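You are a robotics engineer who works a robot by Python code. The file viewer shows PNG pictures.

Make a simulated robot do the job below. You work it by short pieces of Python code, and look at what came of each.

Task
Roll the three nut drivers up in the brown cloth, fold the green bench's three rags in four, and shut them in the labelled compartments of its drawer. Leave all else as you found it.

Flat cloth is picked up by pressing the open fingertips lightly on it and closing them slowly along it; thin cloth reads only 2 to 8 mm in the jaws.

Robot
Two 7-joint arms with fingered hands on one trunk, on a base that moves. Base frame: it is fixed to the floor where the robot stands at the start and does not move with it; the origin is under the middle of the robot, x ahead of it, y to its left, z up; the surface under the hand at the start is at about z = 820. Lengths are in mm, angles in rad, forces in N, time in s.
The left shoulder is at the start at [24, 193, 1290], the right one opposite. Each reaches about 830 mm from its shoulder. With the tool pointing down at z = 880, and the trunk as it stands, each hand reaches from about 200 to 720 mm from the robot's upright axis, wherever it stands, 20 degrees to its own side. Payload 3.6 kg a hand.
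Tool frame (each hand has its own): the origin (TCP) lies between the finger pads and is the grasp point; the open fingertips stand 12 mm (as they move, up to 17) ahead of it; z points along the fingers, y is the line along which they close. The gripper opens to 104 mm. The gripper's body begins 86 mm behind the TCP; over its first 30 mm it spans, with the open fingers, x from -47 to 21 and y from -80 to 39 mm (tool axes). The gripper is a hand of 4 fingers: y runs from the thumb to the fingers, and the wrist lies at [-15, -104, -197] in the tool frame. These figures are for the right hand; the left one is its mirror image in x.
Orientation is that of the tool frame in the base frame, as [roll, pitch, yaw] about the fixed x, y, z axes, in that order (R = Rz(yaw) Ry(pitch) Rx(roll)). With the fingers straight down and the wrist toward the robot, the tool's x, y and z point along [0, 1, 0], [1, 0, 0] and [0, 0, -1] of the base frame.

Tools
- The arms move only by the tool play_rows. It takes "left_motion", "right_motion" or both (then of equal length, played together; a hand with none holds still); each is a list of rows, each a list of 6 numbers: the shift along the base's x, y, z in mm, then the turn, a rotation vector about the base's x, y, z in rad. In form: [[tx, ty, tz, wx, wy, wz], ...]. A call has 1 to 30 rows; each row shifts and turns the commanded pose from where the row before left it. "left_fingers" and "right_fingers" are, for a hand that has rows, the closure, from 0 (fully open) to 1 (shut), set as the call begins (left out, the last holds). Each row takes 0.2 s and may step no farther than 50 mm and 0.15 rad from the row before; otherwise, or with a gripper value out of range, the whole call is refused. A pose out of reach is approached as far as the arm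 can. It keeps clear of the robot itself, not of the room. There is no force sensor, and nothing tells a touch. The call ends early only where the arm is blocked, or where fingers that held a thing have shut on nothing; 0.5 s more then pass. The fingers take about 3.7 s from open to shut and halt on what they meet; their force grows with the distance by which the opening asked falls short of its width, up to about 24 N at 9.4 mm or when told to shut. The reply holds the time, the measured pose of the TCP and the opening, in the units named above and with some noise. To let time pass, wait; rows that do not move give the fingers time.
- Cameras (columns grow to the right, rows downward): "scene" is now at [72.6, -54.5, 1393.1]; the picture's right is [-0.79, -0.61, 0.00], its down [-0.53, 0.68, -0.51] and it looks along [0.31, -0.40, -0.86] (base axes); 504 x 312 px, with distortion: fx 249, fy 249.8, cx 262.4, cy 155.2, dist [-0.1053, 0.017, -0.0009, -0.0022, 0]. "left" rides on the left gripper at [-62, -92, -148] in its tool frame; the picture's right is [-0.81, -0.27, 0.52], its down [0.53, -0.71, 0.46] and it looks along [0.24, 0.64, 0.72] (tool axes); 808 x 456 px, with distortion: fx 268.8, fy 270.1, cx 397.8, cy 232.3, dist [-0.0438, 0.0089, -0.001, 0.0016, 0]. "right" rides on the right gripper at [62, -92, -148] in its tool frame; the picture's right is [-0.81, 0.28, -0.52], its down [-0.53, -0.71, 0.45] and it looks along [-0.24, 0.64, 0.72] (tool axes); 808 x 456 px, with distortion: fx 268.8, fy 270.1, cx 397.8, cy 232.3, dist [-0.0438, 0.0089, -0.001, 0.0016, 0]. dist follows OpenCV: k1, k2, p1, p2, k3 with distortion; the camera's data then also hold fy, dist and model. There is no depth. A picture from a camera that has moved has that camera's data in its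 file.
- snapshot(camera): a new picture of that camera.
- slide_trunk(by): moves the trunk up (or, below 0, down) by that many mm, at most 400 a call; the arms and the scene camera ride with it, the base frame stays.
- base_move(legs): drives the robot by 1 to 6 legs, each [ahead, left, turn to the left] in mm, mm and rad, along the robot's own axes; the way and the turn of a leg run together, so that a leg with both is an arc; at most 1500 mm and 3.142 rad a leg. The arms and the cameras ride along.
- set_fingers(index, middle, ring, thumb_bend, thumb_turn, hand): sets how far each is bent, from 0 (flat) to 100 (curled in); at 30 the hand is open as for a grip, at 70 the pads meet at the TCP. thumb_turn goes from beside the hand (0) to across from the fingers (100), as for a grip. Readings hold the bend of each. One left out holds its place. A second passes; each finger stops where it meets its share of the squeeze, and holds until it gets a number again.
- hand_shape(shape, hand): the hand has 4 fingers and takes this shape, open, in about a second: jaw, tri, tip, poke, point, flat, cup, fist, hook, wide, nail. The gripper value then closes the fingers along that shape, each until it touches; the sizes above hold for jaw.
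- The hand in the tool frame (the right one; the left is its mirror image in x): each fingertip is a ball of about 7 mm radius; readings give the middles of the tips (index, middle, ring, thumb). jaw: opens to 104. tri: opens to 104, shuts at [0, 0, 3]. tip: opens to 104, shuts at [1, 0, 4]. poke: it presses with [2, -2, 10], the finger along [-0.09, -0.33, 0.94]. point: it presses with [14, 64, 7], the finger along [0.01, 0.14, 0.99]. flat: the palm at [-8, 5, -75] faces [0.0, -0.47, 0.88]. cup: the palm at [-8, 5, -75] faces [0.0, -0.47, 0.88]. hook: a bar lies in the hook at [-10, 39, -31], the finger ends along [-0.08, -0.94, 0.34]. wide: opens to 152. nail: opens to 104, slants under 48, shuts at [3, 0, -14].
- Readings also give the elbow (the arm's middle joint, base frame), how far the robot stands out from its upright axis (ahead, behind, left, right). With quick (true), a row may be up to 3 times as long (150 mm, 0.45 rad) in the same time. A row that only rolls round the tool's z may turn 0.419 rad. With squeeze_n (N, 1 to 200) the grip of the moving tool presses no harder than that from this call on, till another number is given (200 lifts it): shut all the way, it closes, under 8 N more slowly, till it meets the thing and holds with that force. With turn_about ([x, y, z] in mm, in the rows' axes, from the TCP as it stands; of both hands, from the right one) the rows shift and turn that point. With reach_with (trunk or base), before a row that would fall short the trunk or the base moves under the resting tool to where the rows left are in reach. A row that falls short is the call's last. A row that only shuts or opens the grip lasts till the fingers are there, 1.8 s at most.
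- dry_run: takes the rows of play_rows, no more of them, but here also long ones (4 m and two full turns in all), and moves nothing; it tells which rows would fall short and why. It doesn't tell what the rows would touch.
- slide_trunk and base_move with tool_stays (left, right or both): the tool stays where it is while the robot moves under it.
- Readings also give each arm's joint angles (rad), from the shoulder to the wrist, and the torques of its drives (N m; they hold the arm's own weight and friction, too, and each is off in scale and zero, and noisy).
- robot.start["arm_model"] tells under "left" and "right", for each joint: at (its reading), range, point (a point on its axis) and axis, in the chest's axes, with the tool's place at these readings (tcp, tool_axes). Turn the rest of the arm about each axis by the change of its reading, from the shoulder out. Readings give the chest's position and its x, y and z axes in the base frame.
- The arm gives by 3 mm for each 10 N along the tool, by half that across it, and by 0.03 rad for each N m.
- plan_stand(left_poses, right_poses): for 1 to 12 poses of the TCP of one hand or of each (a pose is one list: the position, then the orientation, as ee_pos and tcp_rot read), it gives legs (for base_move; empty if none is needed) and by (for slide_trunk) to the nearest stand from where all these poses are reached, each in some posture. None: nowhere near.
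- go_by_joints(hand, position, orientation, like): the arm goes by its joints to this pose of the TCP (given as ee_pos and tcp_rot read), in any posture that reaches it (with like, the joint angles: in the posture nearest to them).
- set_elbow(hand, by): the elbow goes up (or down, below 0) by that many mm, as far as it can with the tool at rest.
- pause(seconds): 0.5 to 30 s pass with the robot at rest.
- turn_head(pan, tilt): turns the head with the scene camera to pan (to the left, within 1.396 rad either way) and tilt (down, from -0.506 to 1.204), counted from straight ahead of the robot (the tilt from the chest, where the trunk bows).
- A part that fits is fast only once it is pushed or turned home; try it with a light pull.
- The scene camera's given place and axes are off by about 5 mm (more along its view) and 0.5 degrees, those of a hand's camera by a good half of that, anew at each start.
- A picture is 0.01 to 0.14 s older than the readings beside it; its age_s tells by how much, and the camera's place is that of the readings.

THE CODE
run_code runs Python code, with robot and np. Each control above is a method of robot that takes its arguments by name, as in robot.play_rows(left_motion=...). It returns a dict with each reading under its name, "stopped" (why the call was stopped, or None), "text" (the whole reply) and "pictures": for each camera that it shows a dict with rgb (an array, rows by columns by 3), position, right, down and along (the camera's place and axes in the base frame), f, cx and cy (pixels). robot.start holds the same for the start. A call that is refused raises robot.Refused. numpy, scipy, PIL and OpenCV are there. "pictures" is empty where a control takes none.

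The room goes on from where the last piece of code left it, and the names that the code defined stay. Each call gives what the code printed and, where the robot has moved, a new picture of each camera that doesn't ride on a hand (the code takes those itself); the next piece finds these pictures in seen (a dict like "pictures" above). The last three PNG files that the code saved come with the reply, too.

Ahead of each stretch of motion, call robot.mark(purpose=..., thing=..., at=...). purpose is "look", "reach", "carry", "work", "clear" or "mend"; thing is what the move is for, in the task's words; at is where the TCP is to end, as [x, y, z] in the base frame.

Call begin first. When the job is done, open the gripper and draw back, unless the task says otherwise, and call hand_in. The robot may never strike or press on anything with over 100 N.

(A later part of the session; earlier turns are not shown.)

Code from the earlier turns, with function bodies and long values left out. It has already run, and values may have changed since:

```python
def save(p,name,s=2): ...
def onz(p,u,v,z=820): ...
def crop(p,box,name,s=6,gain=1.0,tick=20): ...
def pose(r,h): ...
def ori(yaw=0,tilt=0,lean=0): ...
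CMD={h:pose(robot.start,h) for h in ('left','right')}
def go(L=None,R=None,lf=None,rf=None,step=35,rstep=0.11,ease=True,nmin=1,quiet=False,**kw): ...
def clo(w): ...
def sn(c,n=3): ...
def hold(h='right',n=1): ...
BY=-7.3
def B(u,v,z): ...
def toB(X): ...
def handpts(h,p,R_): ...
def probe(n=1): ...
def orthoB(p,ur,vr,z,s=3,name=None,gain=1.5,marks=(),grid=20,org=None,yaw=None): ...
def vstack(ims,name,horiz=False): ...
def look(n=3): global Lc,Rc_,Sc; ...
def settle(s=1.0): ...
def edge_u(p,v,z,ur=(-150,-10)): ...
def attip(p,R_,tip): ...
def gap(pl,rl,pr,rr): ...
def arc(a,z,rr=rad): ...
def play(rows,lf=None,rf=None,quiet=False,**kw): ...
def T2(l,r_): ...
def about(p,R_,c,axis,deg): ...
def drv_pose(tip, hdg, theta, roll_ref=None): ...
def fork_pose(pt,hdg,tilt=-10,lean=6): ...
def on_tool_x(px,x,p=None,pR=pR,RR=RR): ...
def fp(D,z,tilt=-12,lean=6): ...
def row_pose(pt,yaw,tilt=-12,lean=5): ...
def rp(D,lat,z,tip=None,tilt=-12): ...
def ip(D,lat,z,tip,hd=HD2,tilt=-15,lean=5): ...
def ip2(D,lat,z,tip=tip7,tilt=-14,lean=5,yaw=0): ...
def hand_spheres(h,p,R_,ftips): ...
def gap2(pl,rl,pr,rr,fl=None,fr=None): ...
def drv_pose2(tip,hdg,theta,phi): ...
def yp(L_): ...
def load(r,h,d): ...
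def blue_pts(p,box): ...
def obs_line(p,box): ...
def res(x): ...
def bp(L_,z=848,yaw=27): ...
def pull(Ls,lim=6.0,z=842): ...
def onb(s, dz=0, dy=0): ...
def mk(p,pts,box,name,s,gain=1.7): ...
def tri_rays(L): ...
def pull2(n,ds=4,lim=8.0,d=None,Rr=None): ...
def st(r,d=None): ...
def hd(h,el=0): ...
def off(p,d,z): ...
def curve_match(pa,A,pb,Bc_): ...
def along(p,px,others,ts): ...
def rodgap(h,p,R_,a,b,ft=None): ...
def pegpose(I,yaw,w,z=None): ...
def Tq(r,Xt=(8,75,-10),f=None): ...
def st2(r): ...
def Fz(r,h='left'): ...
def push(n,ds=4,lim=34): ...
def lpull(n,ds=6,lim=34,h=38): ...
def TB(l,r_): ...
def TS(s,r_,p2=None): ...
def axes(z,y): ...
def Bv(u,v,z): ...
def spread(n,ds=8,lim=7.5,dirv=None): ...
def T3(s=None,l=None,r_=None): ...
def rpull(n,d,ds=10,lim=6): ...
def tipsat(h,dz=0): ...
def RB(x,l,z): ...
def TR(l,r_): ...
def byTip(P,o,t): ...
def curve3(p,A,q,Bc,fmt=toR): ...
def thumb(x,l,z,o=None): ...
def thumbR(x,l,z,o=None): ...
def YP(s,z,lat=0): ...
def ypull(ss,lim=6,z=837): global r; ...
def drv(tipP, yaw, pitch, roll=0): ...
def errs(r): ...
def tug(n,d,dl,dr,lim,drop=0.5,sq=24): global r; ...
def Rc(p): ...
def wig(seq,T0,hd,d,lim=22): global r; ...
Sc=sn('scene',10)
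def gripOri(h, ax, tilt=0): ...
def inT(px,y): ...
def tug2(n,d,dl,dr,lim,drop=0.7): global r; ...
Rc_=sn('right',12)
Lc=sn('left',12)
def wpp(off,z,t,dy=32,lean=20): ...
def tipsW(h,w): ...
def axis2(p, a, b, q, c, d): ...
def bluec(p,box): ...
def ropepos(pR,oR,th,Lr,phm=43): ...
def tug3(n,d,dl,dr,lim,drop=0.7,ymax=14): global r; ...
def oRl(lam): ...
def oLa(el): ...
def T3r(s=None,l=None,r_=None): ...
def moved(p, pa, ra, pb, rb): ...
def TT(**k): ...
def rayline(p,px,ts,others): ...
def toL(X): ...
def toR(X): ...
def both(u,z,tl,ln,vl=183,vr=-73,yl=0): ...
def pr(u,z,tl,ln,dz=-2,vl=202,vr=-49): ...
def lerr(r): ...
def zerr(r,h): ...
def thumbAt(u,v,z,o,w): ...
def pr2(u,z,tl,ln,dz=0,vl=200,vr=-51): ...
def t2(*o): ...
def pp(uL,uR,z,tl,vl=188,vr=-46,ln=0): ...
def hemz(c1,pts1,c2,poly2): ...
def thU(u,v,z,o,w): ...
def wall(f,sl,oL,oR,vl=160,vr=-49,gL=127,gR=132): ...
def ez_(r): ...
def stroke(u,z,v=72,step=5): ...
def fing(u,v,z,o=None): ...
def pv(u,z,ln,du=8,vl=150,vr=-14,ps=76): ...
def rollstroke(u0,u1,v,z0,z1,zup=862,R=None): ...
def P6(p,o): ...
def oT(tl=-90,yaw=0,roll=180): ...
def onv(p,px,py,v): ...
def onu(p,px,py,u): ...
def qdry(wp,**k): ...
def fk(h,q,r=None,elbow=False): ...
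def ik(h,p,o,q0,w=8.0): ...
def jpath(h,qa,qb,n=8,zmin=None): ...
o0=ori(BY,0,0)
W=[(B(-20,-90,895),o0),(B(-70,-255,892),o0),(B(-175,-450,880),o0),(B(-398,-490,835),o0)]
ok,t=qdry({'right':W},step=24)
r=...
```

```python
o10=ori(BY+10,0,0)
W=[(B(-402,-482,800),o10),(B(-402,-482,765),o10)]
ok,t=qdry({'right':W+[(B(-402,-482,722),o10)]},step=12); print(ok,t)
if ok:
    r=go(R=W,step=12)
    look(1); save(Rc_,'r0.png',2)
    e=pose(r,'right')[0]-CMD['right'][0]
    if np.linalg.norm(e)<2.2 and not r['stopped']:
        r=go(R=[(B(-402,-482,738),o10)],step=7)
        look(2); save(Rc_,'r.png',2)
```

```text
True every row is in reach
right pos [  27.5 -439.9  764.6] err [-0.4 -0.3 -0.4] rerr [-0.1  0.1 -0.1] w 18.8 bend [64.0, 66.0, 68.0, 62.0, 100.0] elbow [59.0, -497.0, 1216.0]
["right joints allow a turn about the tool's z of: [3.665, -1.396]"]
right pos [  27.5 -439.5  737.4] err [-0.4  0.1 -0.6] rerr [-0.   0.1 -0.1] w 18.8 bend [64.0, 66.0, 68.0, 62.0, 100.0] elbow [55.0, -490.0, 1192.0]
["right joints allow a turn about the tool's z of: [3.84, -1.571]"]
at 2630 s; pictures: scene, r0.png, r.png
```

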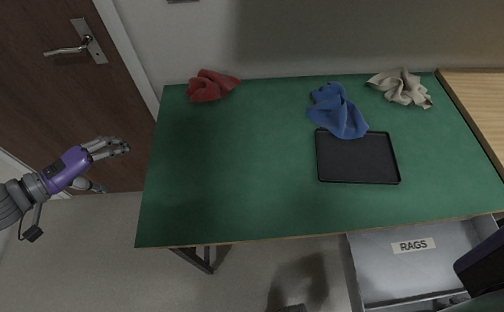

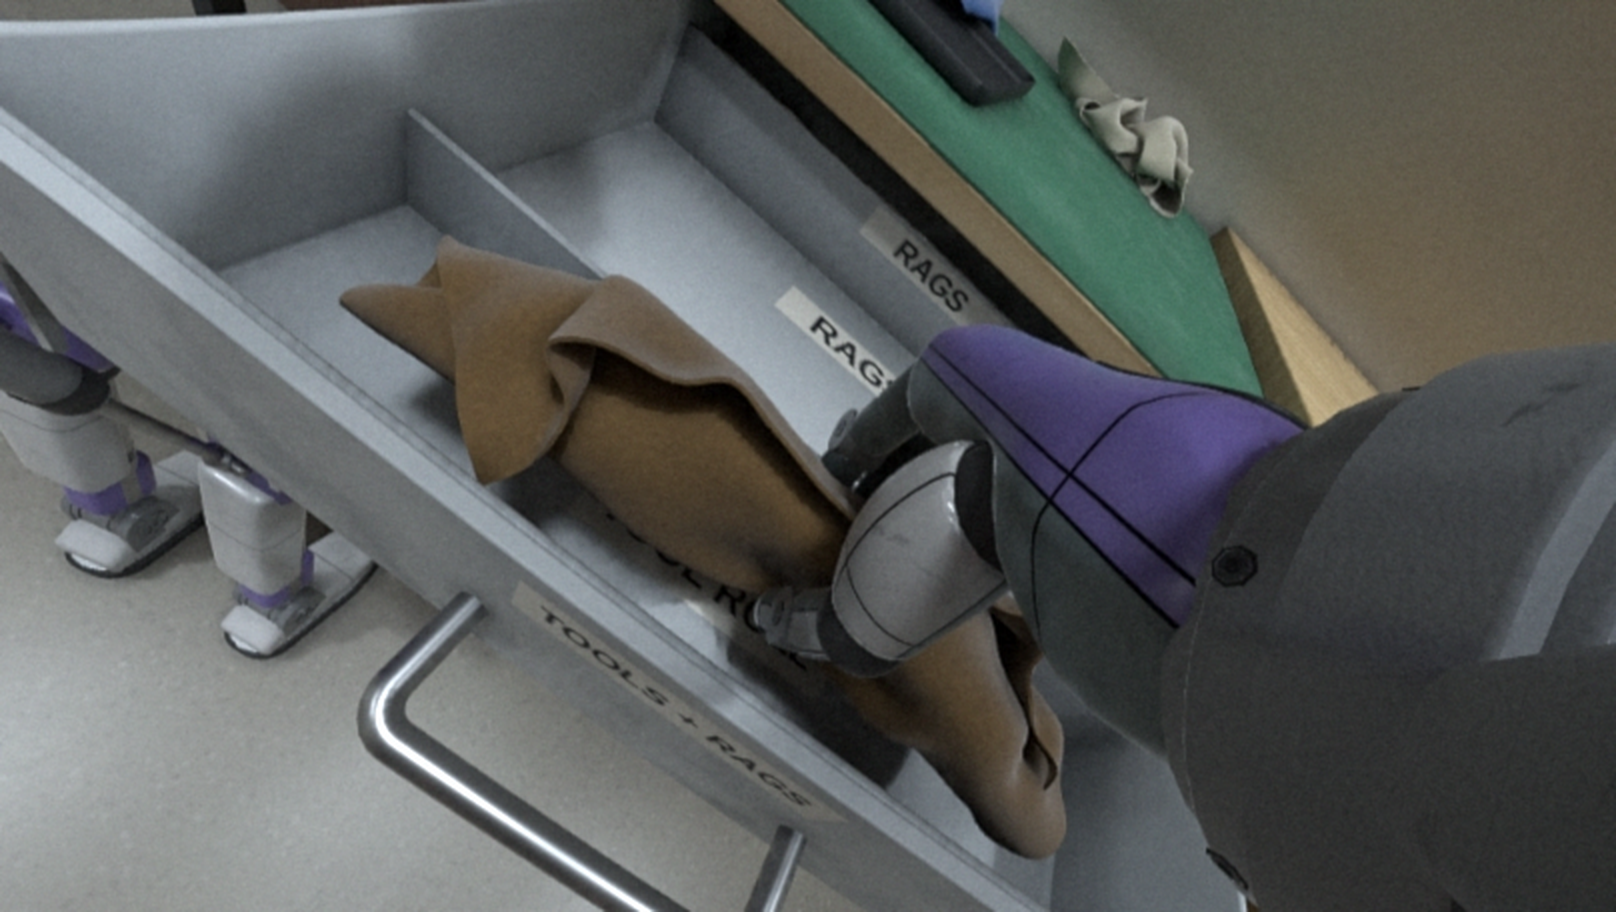

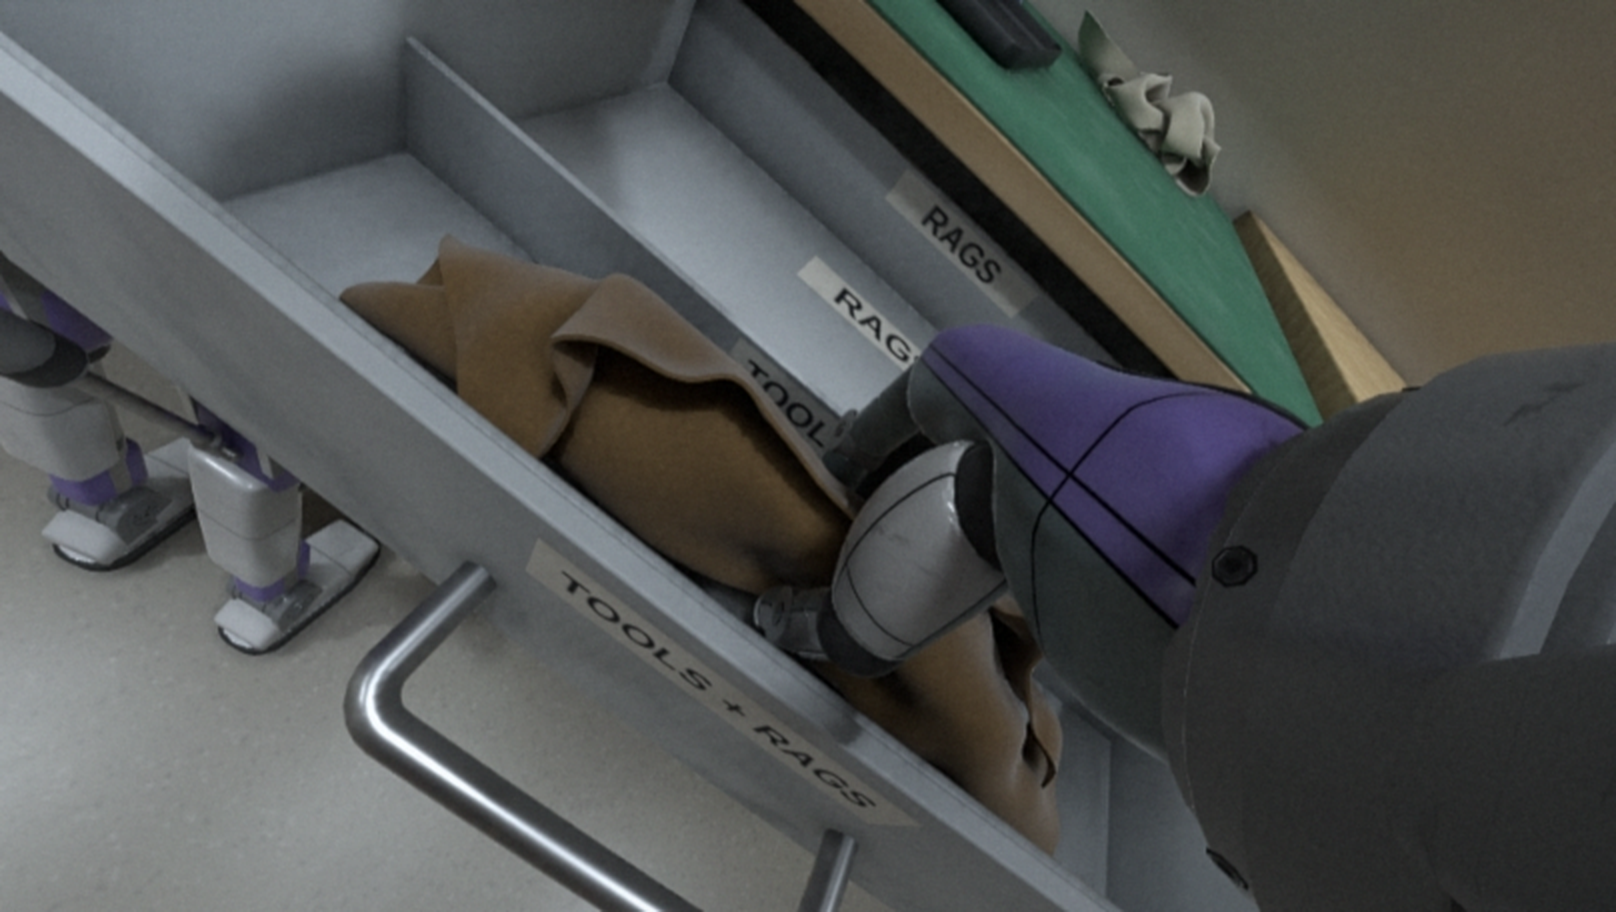

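```python
r=go(R=[(B(-403,-482,724),o10)],step=5)
robot.mark(purpose='clear',thing='tool roll',at=B(-404,-482,830).tolist())
r=play(hold('right',1),rf=clo(38),squeeze_n=20)
r=play(hold('right',1),rf=clo(52))
r=play(hold('right',2))
print(r['right_fingertips'])
look(2); save(Rc_,'r.png',2)
```

```text
right pos [  26.4 -440.   723.8] err [-0.5 -0.5 -0.2] rerr [-0.1  0.1 -0.1] w 18.5 bend [64.0, 66.0, 68.0, 62.0, 100.0] elbow [52.0, -485.0, 1179.0]
["right joints allow a turn about the tool's z of: [4.014, -1.571]"]
right pos [  25.1 -440.   723.9] err [-1.8 -0.5 -0.1] rerr [-0.1  0.2 -0.2] w 36.1 bend [55.0, 58.0, 55.0, 56.0, 100.0] elbow [52.0, -485.0, 1179.0]
["right joints allow a turn about the tool's z of: [4.014, -1.571]"]
right pos [  27.4 -440.1  725. ] err [ 0.5 -0.6  1. ] rerr [-0.2 -0.5 -0.2] w 46.2 bend [53.0, 57.0, 55.0, 47.0, 100.0] elbow [52.0, -485.0, 1179.0]
["right joints allow a turn about the tool's z of: [4.014, -1.571]"]
right pos [  26.8 -440.   723.7] err [-0.1 -0.5 -0.3] rerr [-0.1  0.2 -0.1] w 26.0 bend [60.0, 65.0, 67.0, 56.0, 100.0] elbow [52.0, -486.0, 1179.0]
["right joints allow a turn about the tool's z of: [4.014, -1.571]"]
[[5.6, 19.9, 4.5], [-11.5, 13.8, 4.3], [-28.0, 10.7, 0.7], [-0.1, -27.5, 3.7]]
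at 2638 s; pictures: scene, r.png
```

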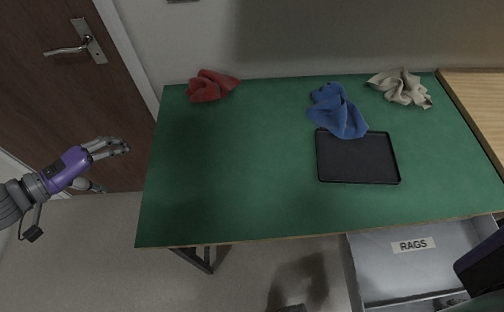

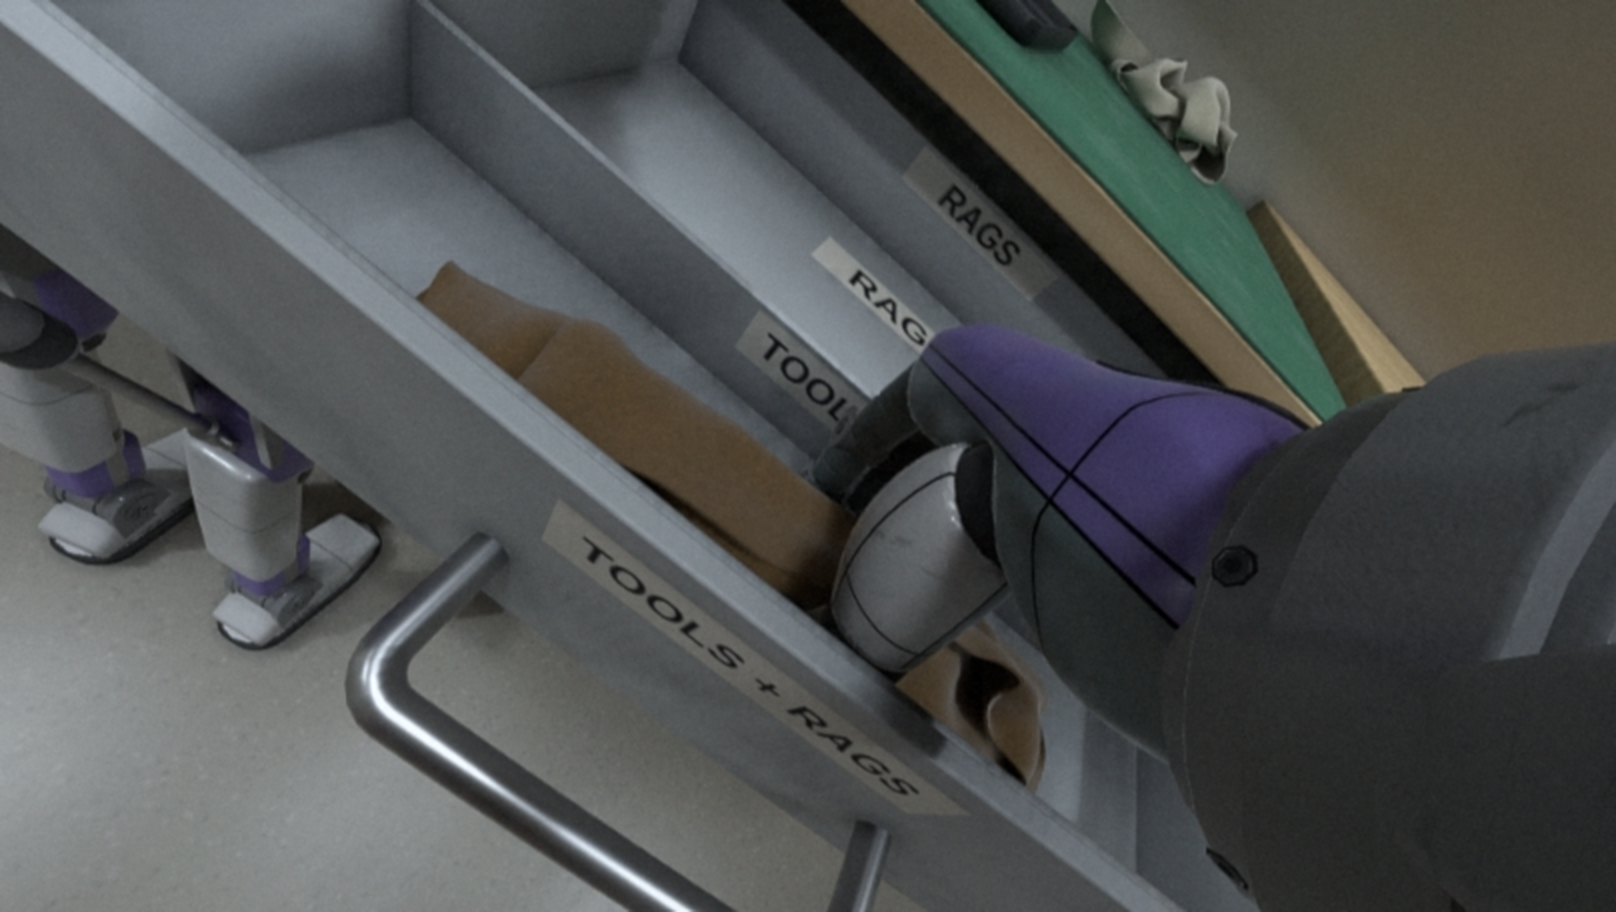

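```python
r=play(hold('right',1),rf=clo(38))
print(r['right_fingertips'])
r=go(R=[(B(-405,-482,742),o10)],step=6,rf=clo(42))
print(r['right_fingertips'])
look(1); save(Rc_,'r0.png',2)
if r['right_gripper_width']>36:
    r=go(R=[(B(-405,-482,765),o10)],step=7,rf=clo(56))
    print(r['right_fingertips'])
    look(2); save(Rc_,'r.png',2)
```

```text
right pos [  25.8 -439.8  723.5] err [-1.1 -0.3 -0.5] rerr [-0.1  0.3 -0.2] w 35.3 bend [55.0, 58.0, 55.0, 56.0, 100.0] elbow [52.0, -486.0, 1179.0]
["right joints allow a turn about the tool's z of: [4.014, -1.571]"]
[[6.1, 26.3, 4.1], [-11.4, 23.0, 3.7], [-27.3, 26.5, 0.5], [0.8, -25.7, 2.2]]
right pos [  24.7 -439.4  742. ] err [-0.2 -0.2  0. ] rerr [-0.1  0.5  0. ] w 44.2 bend [56.0, 50.0, 56.0, 53.0, 100.0] elbow [55.0, -491.0, 1196.0]
["right joints allow a turn about the tool's z of: [3.84, -1.571]"]
[[6.1, 26.3, 4.1], [-10.9, 33.3, 4.1], [-28.3, 25.9, 0.0], [0.0, -29.0, 2.2]]
right pos [  24.8 -439.4  764.2] err [-0.1 -0.2 -0.8] rerr [-0.1  0.2 -0.1] w 53.8 bend [49.0, 49.0, 48.0, 50.0, 100.0] elbow [57.0, -497.0, 1215.0]
["right joints allow a turn about the tool's z of: [3.665, -1.396]"]
[[5.5, 34.7, 4.3], [-11.0, 35.4, 4.7], [-27.9, 35.8, 0.4], [0.6, -34.3, 2.9]]
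at 2647 s; pictures: scene, r0.png, r.png
```

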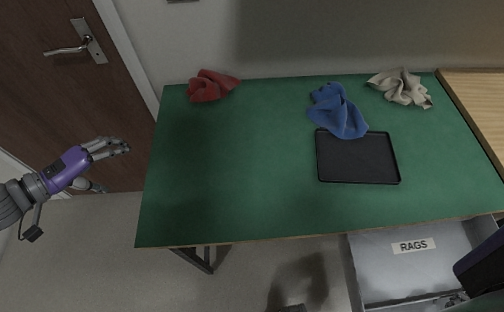

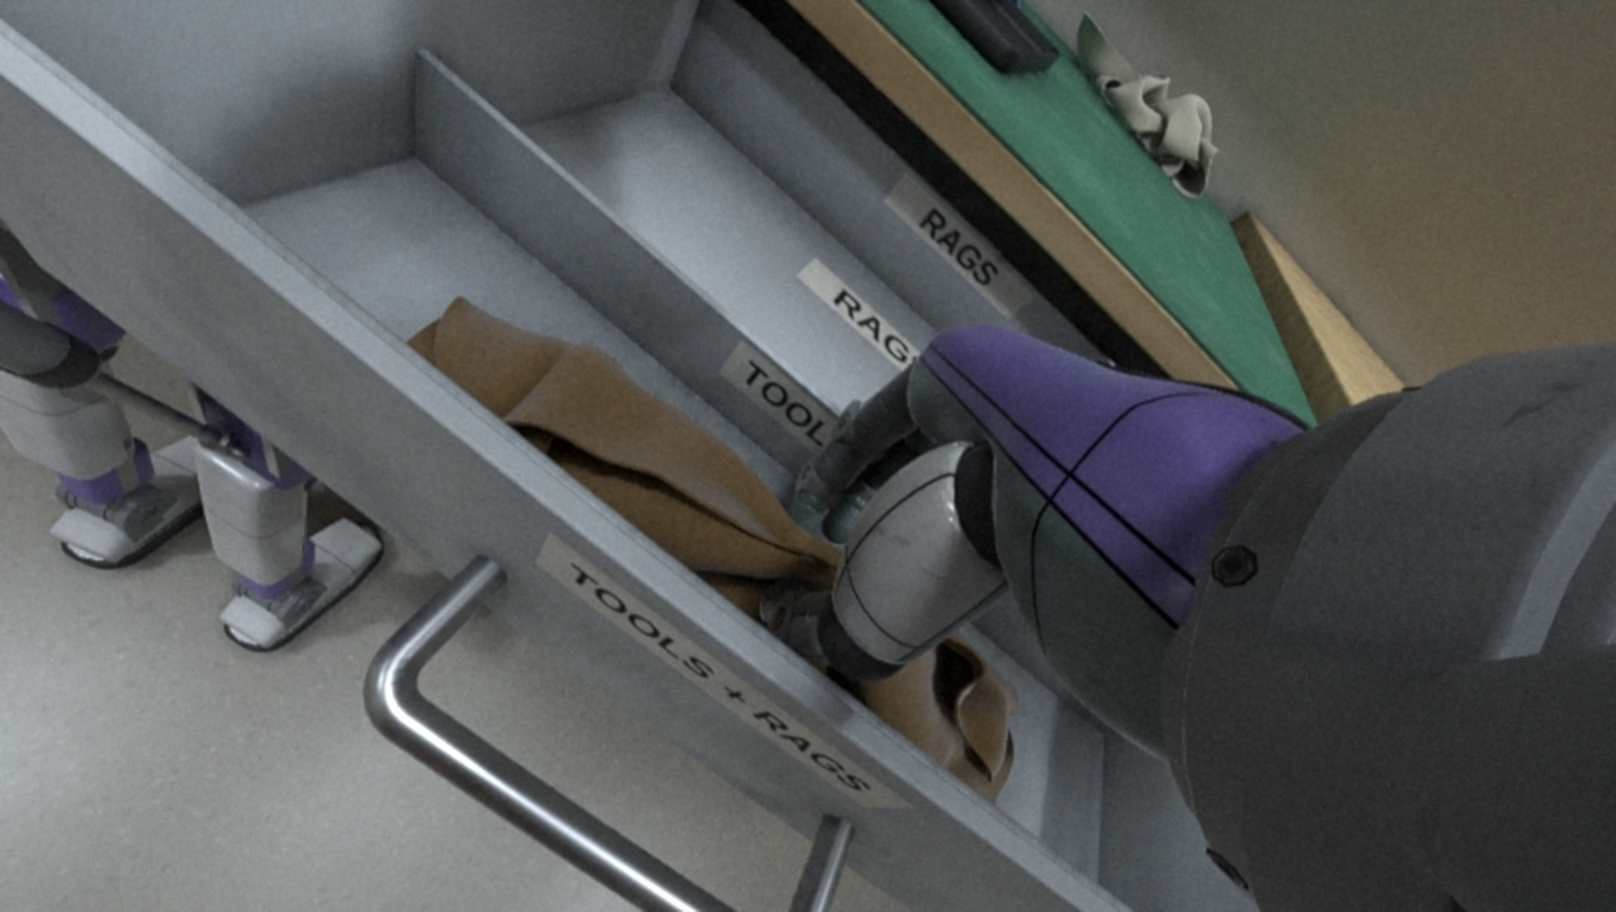

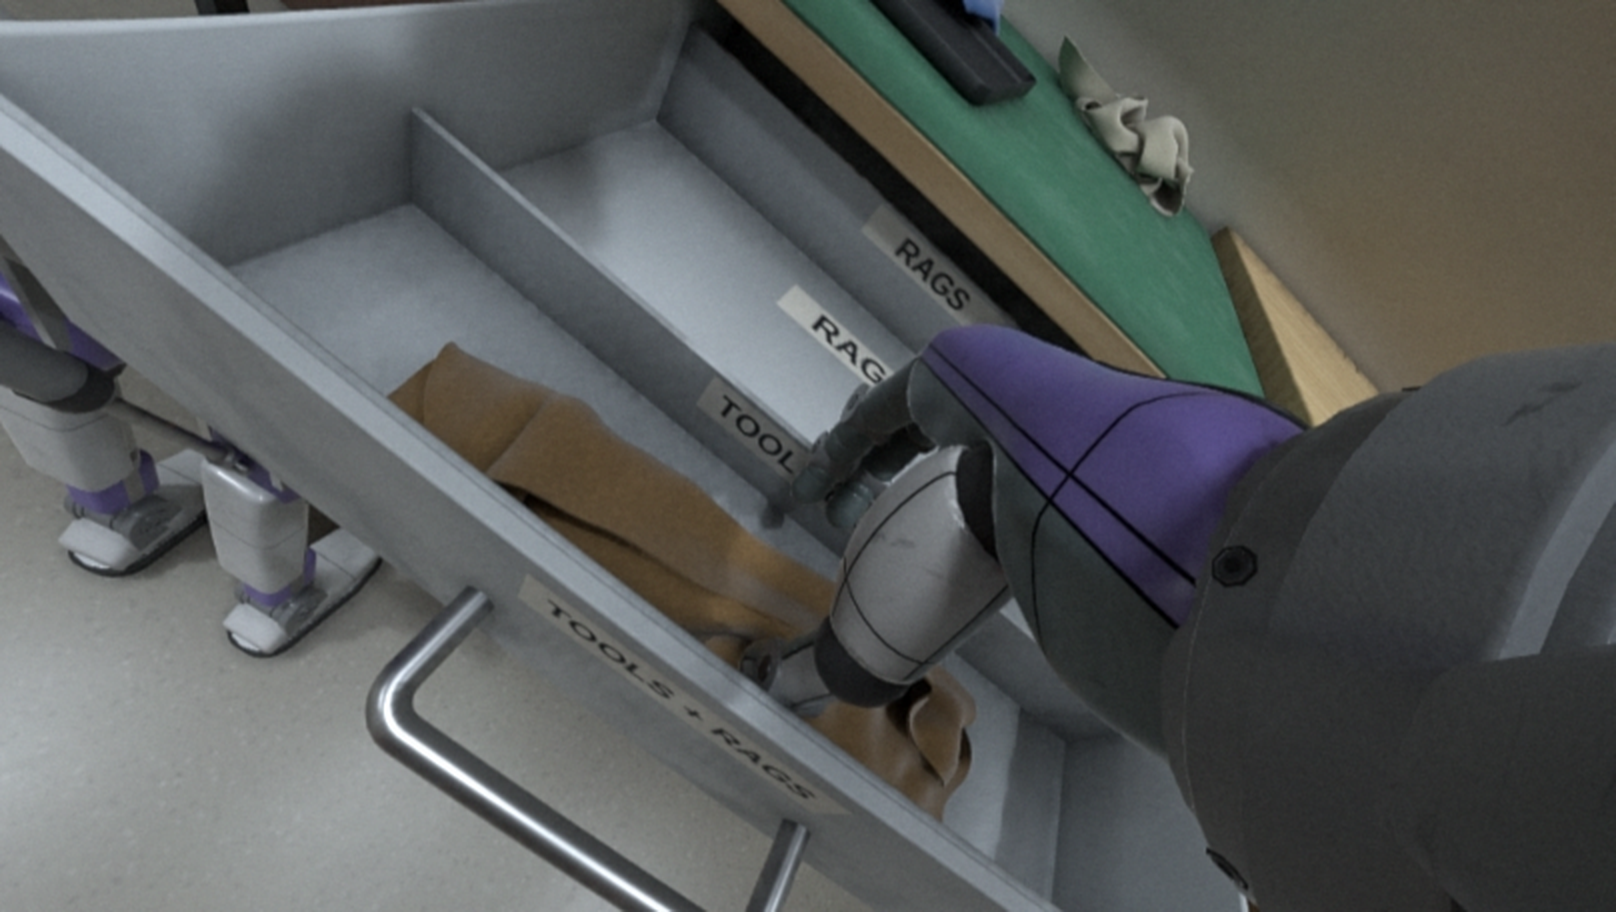

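```python
W=[(B(-403,-482,810),o10),(B(-340,-490,860),ori(BY+5,0,0))]
W2=[(B(-175,-450,885),ori(BY,-5,0)),(B(-10,-330,925),ori(BY,-25,0))]
ok,t=qdry({'right':W+W2}); print(ok,t)
if ok:
    r=go(R=W,step=25)
    p_roll=sn('right',2); save(p_roll,'r0.png',2)
    robot.mark(purpose='reach',thing='blue rag',at=W2[-1][0].tolist())
    r=go(R=W2,rf=clo(45))
    print(r['right_joint angles'])
    look(3); save(Rc_,'r.png',2); crop(Sc,(280,55,450,160),'s.png',8,1.2)
```

```text
True every row is in reach
right pos [  88.1 -455.5  860.2] err [-0.3 -0.1  0.2] rerr [-0.2  0.4 -0.3] w 55.7 bend [49.0, 49.0, 48.0, 49.0, 100.0] elbow [78.0, -503.0, 1330.0]
["right joints allow a turn about the tool's z of: [1.92, -3.142]"]
right pos [ 436.  -338.4  924.4] err [-0.   0.3 -0.6] rerr [-0.  -0.1 -0. ] w 43.7 bend [53.0, 53.0, 53.0, 53.0, 100.0] elbow [105.0, -501.0, 1237.0]
["right joints allow a turn about the tool's z of: [1.92, -0.873]"]
[0.456, 1.48, -1.112, 2.218, -0.522, -0.904, 1.977]
at 2655 s; pictures: scene, r0.png, r.png, s.png
```

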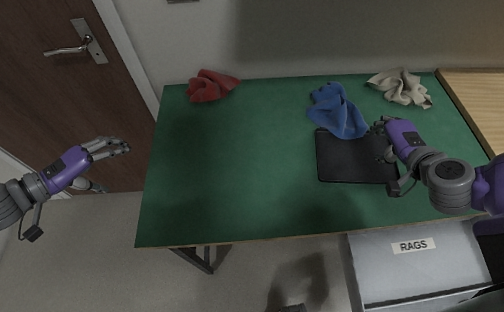

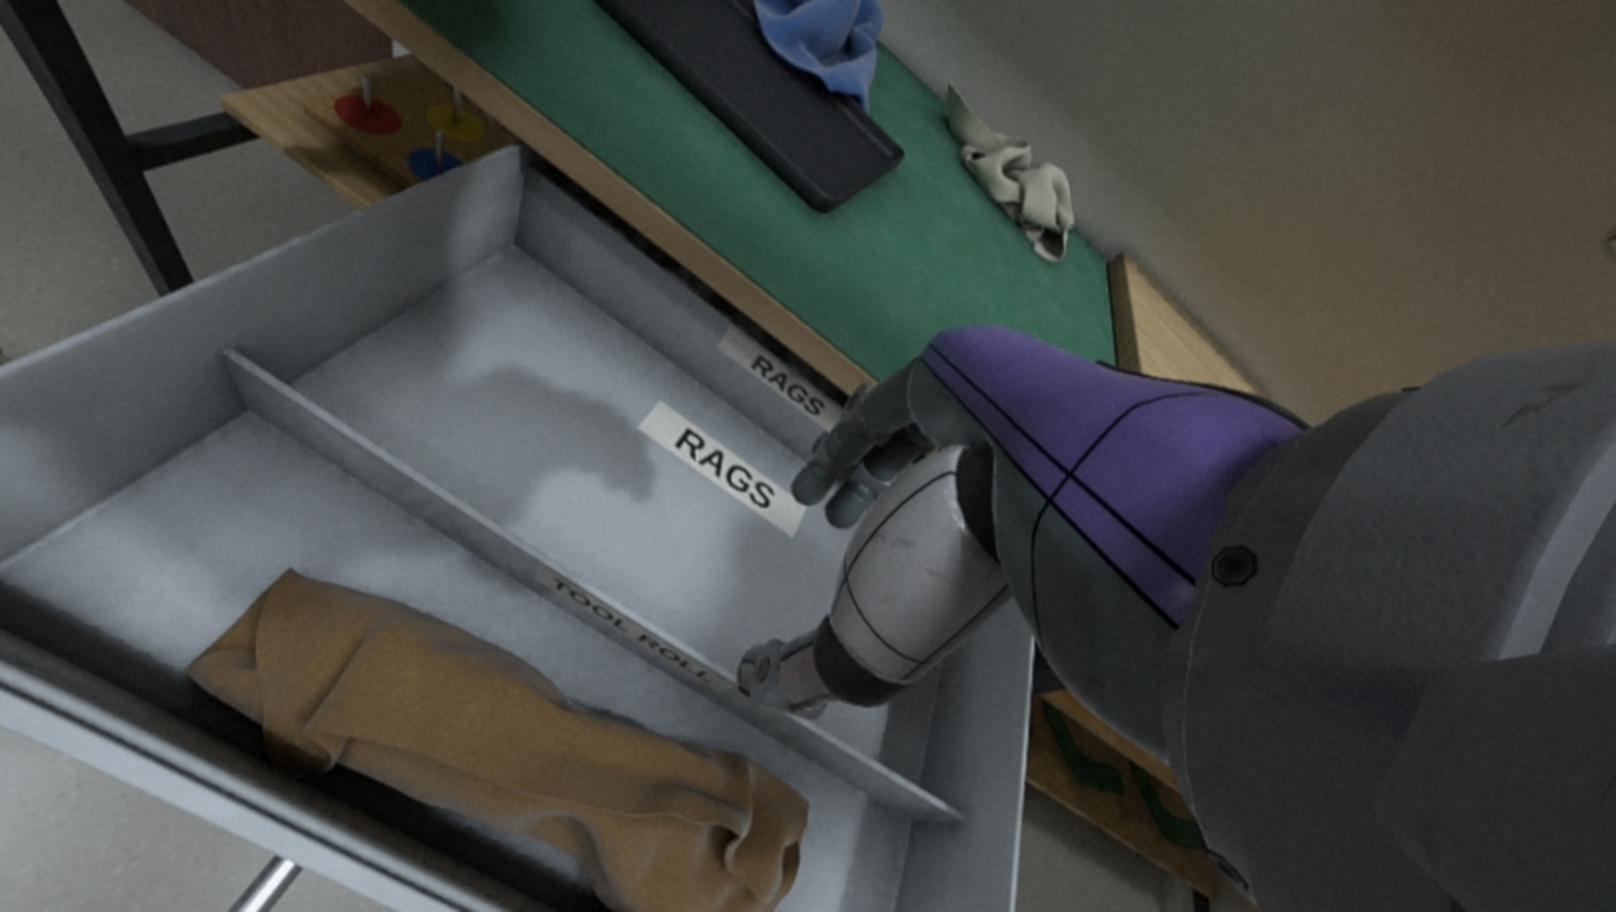

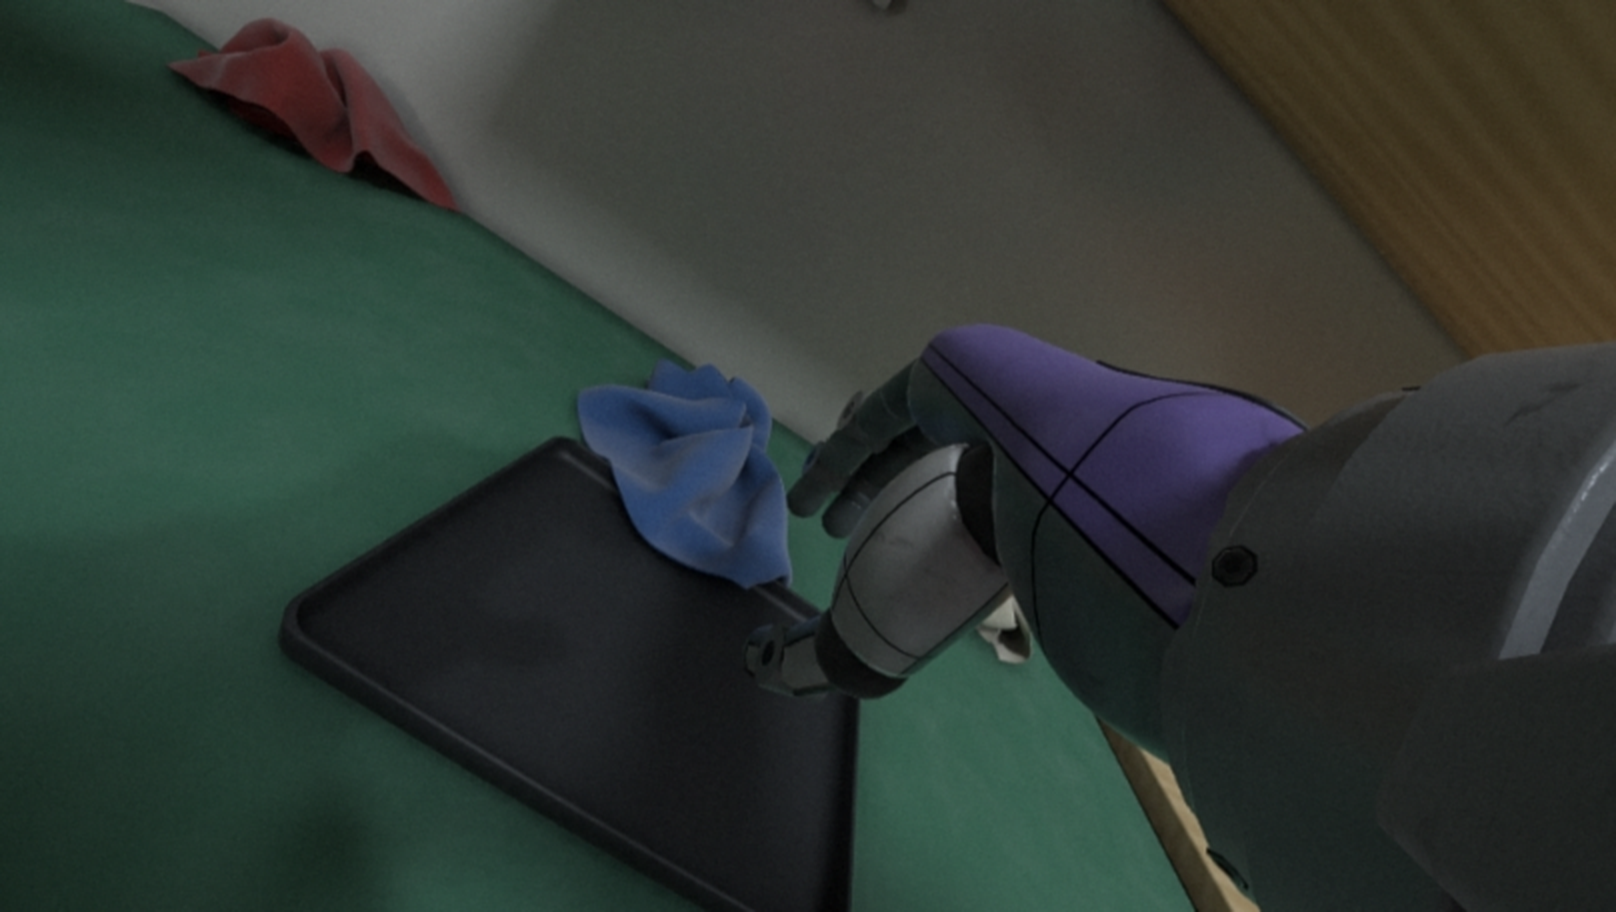

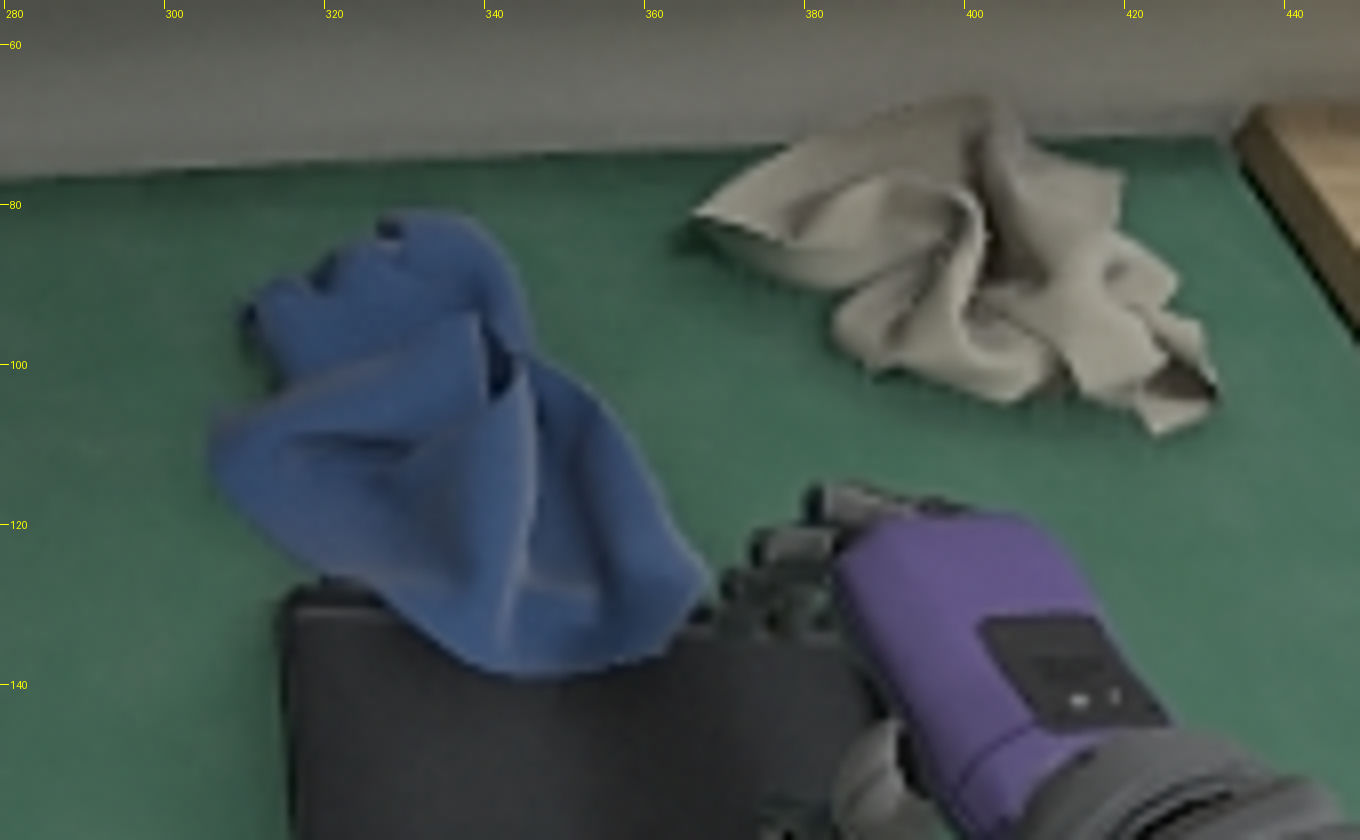

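```python
Rc_=sn('right',6)
crop(Rc_,(280,170,410,305),'r.png',9,1.8)
crop(Lc,(430,60,620,200),'l.png',6,1.8)
print(t2((Rc_,(376,213)),(Sc,(344.5,99))), t2((Rc_,(372,201)),(Sc,(339,94))), t2((Rc_,(374,294)),(Sc,(363,136))), t2((Rc_,(290,196)),(Sc,(306,107))))
```

```text
(array([ 189., -317.,  874.]), array([0.7, 0.7])) (array([ 207., -303.,  879.]), array([1.4, 1.4])) (array([  77., -353.,  837.]), array([0.7, 0.7])) (array([ 210., -206.,  818.]), array([6., 6.]))
at 2658 s; pictures: r.png, l.png
```

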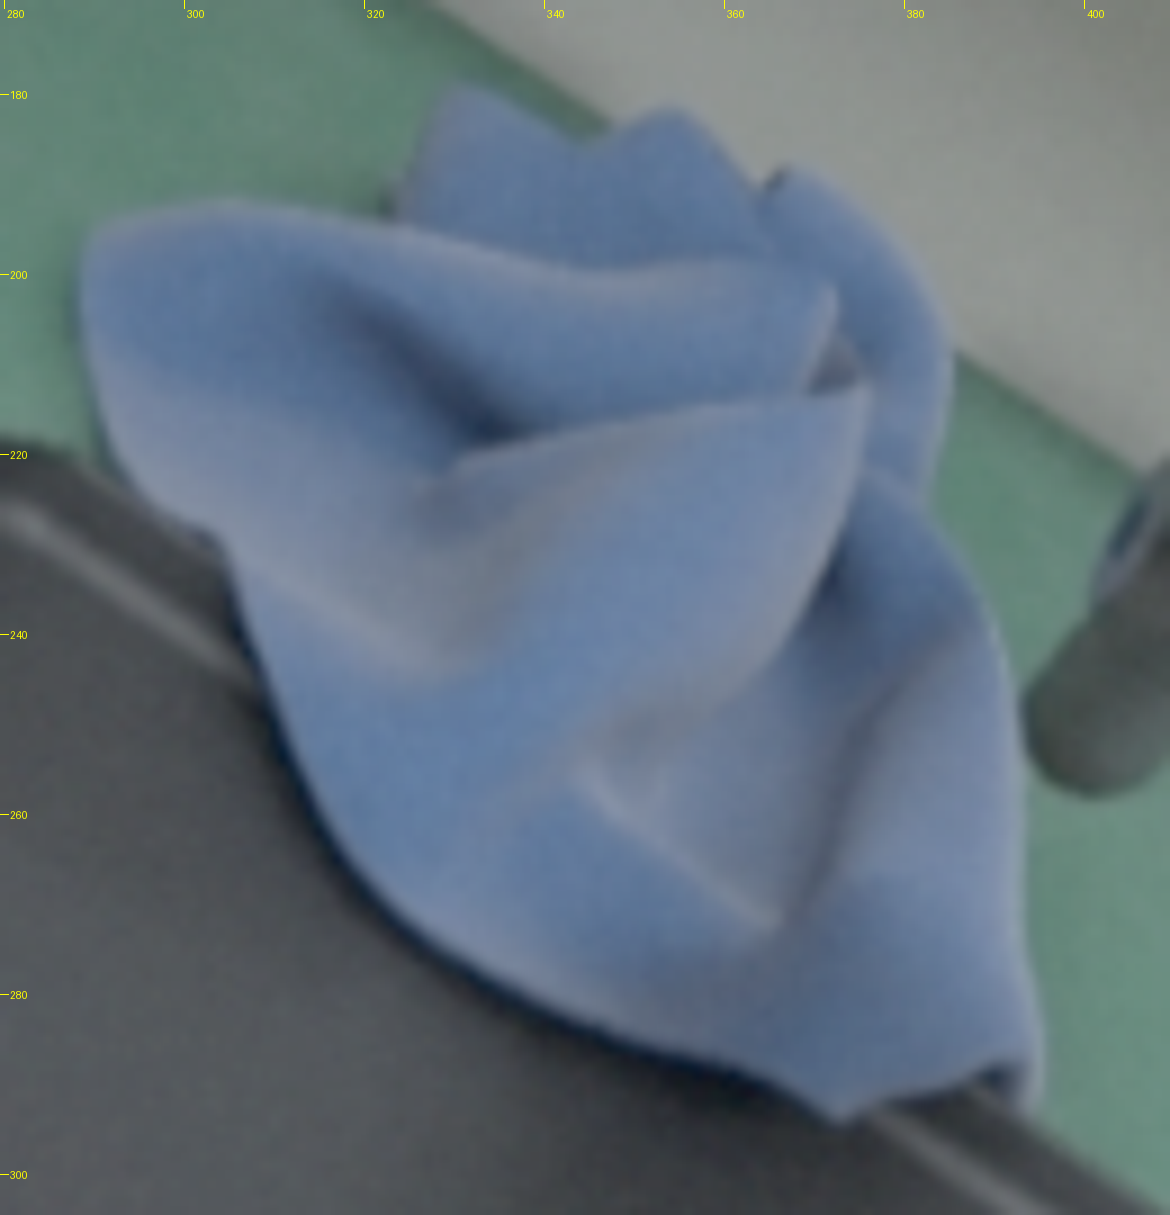

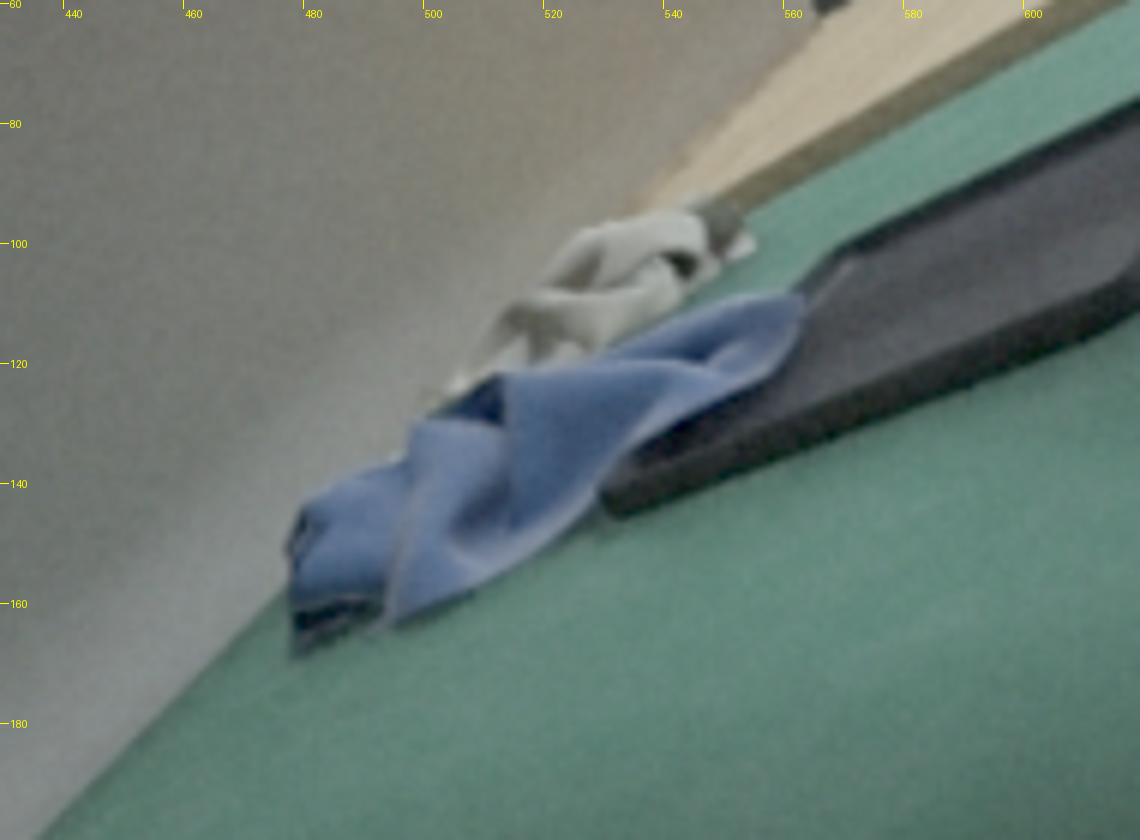

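```python
W=[(B(150,-200,892),ori(BY,-18,0))]
ok,t=qdry({'right':W+[(B(188,-222,830),ori(BY,-10,0))]}); print(ok,t)
if qdry({'right':W})[0]:
    R1=Rc_
    r=go(R=W,rf=clo(60))
    Rc_=sn('right',6); Sc=sn('scene',3)
    save(Rc_,'r0.png',2); crop(Rc_,(330,200,560,400),'r.png',6,1.8)
```

```text
True every row is in reach
right pos [ 611.1 -229.7  891.9] err [-0.2  0.3 -0.1] rerr [0.  0.1 0.1] w 59.1 bend [47.0, 47.0, 47.0, 48.0, 100.0] elbow [234.0, -404.0, 1115.0]
["right joints allow a turn about the tool's z of: [2.793, -0.873]"]
at 2664 s; pictures: scene, r0.png, r.png
```

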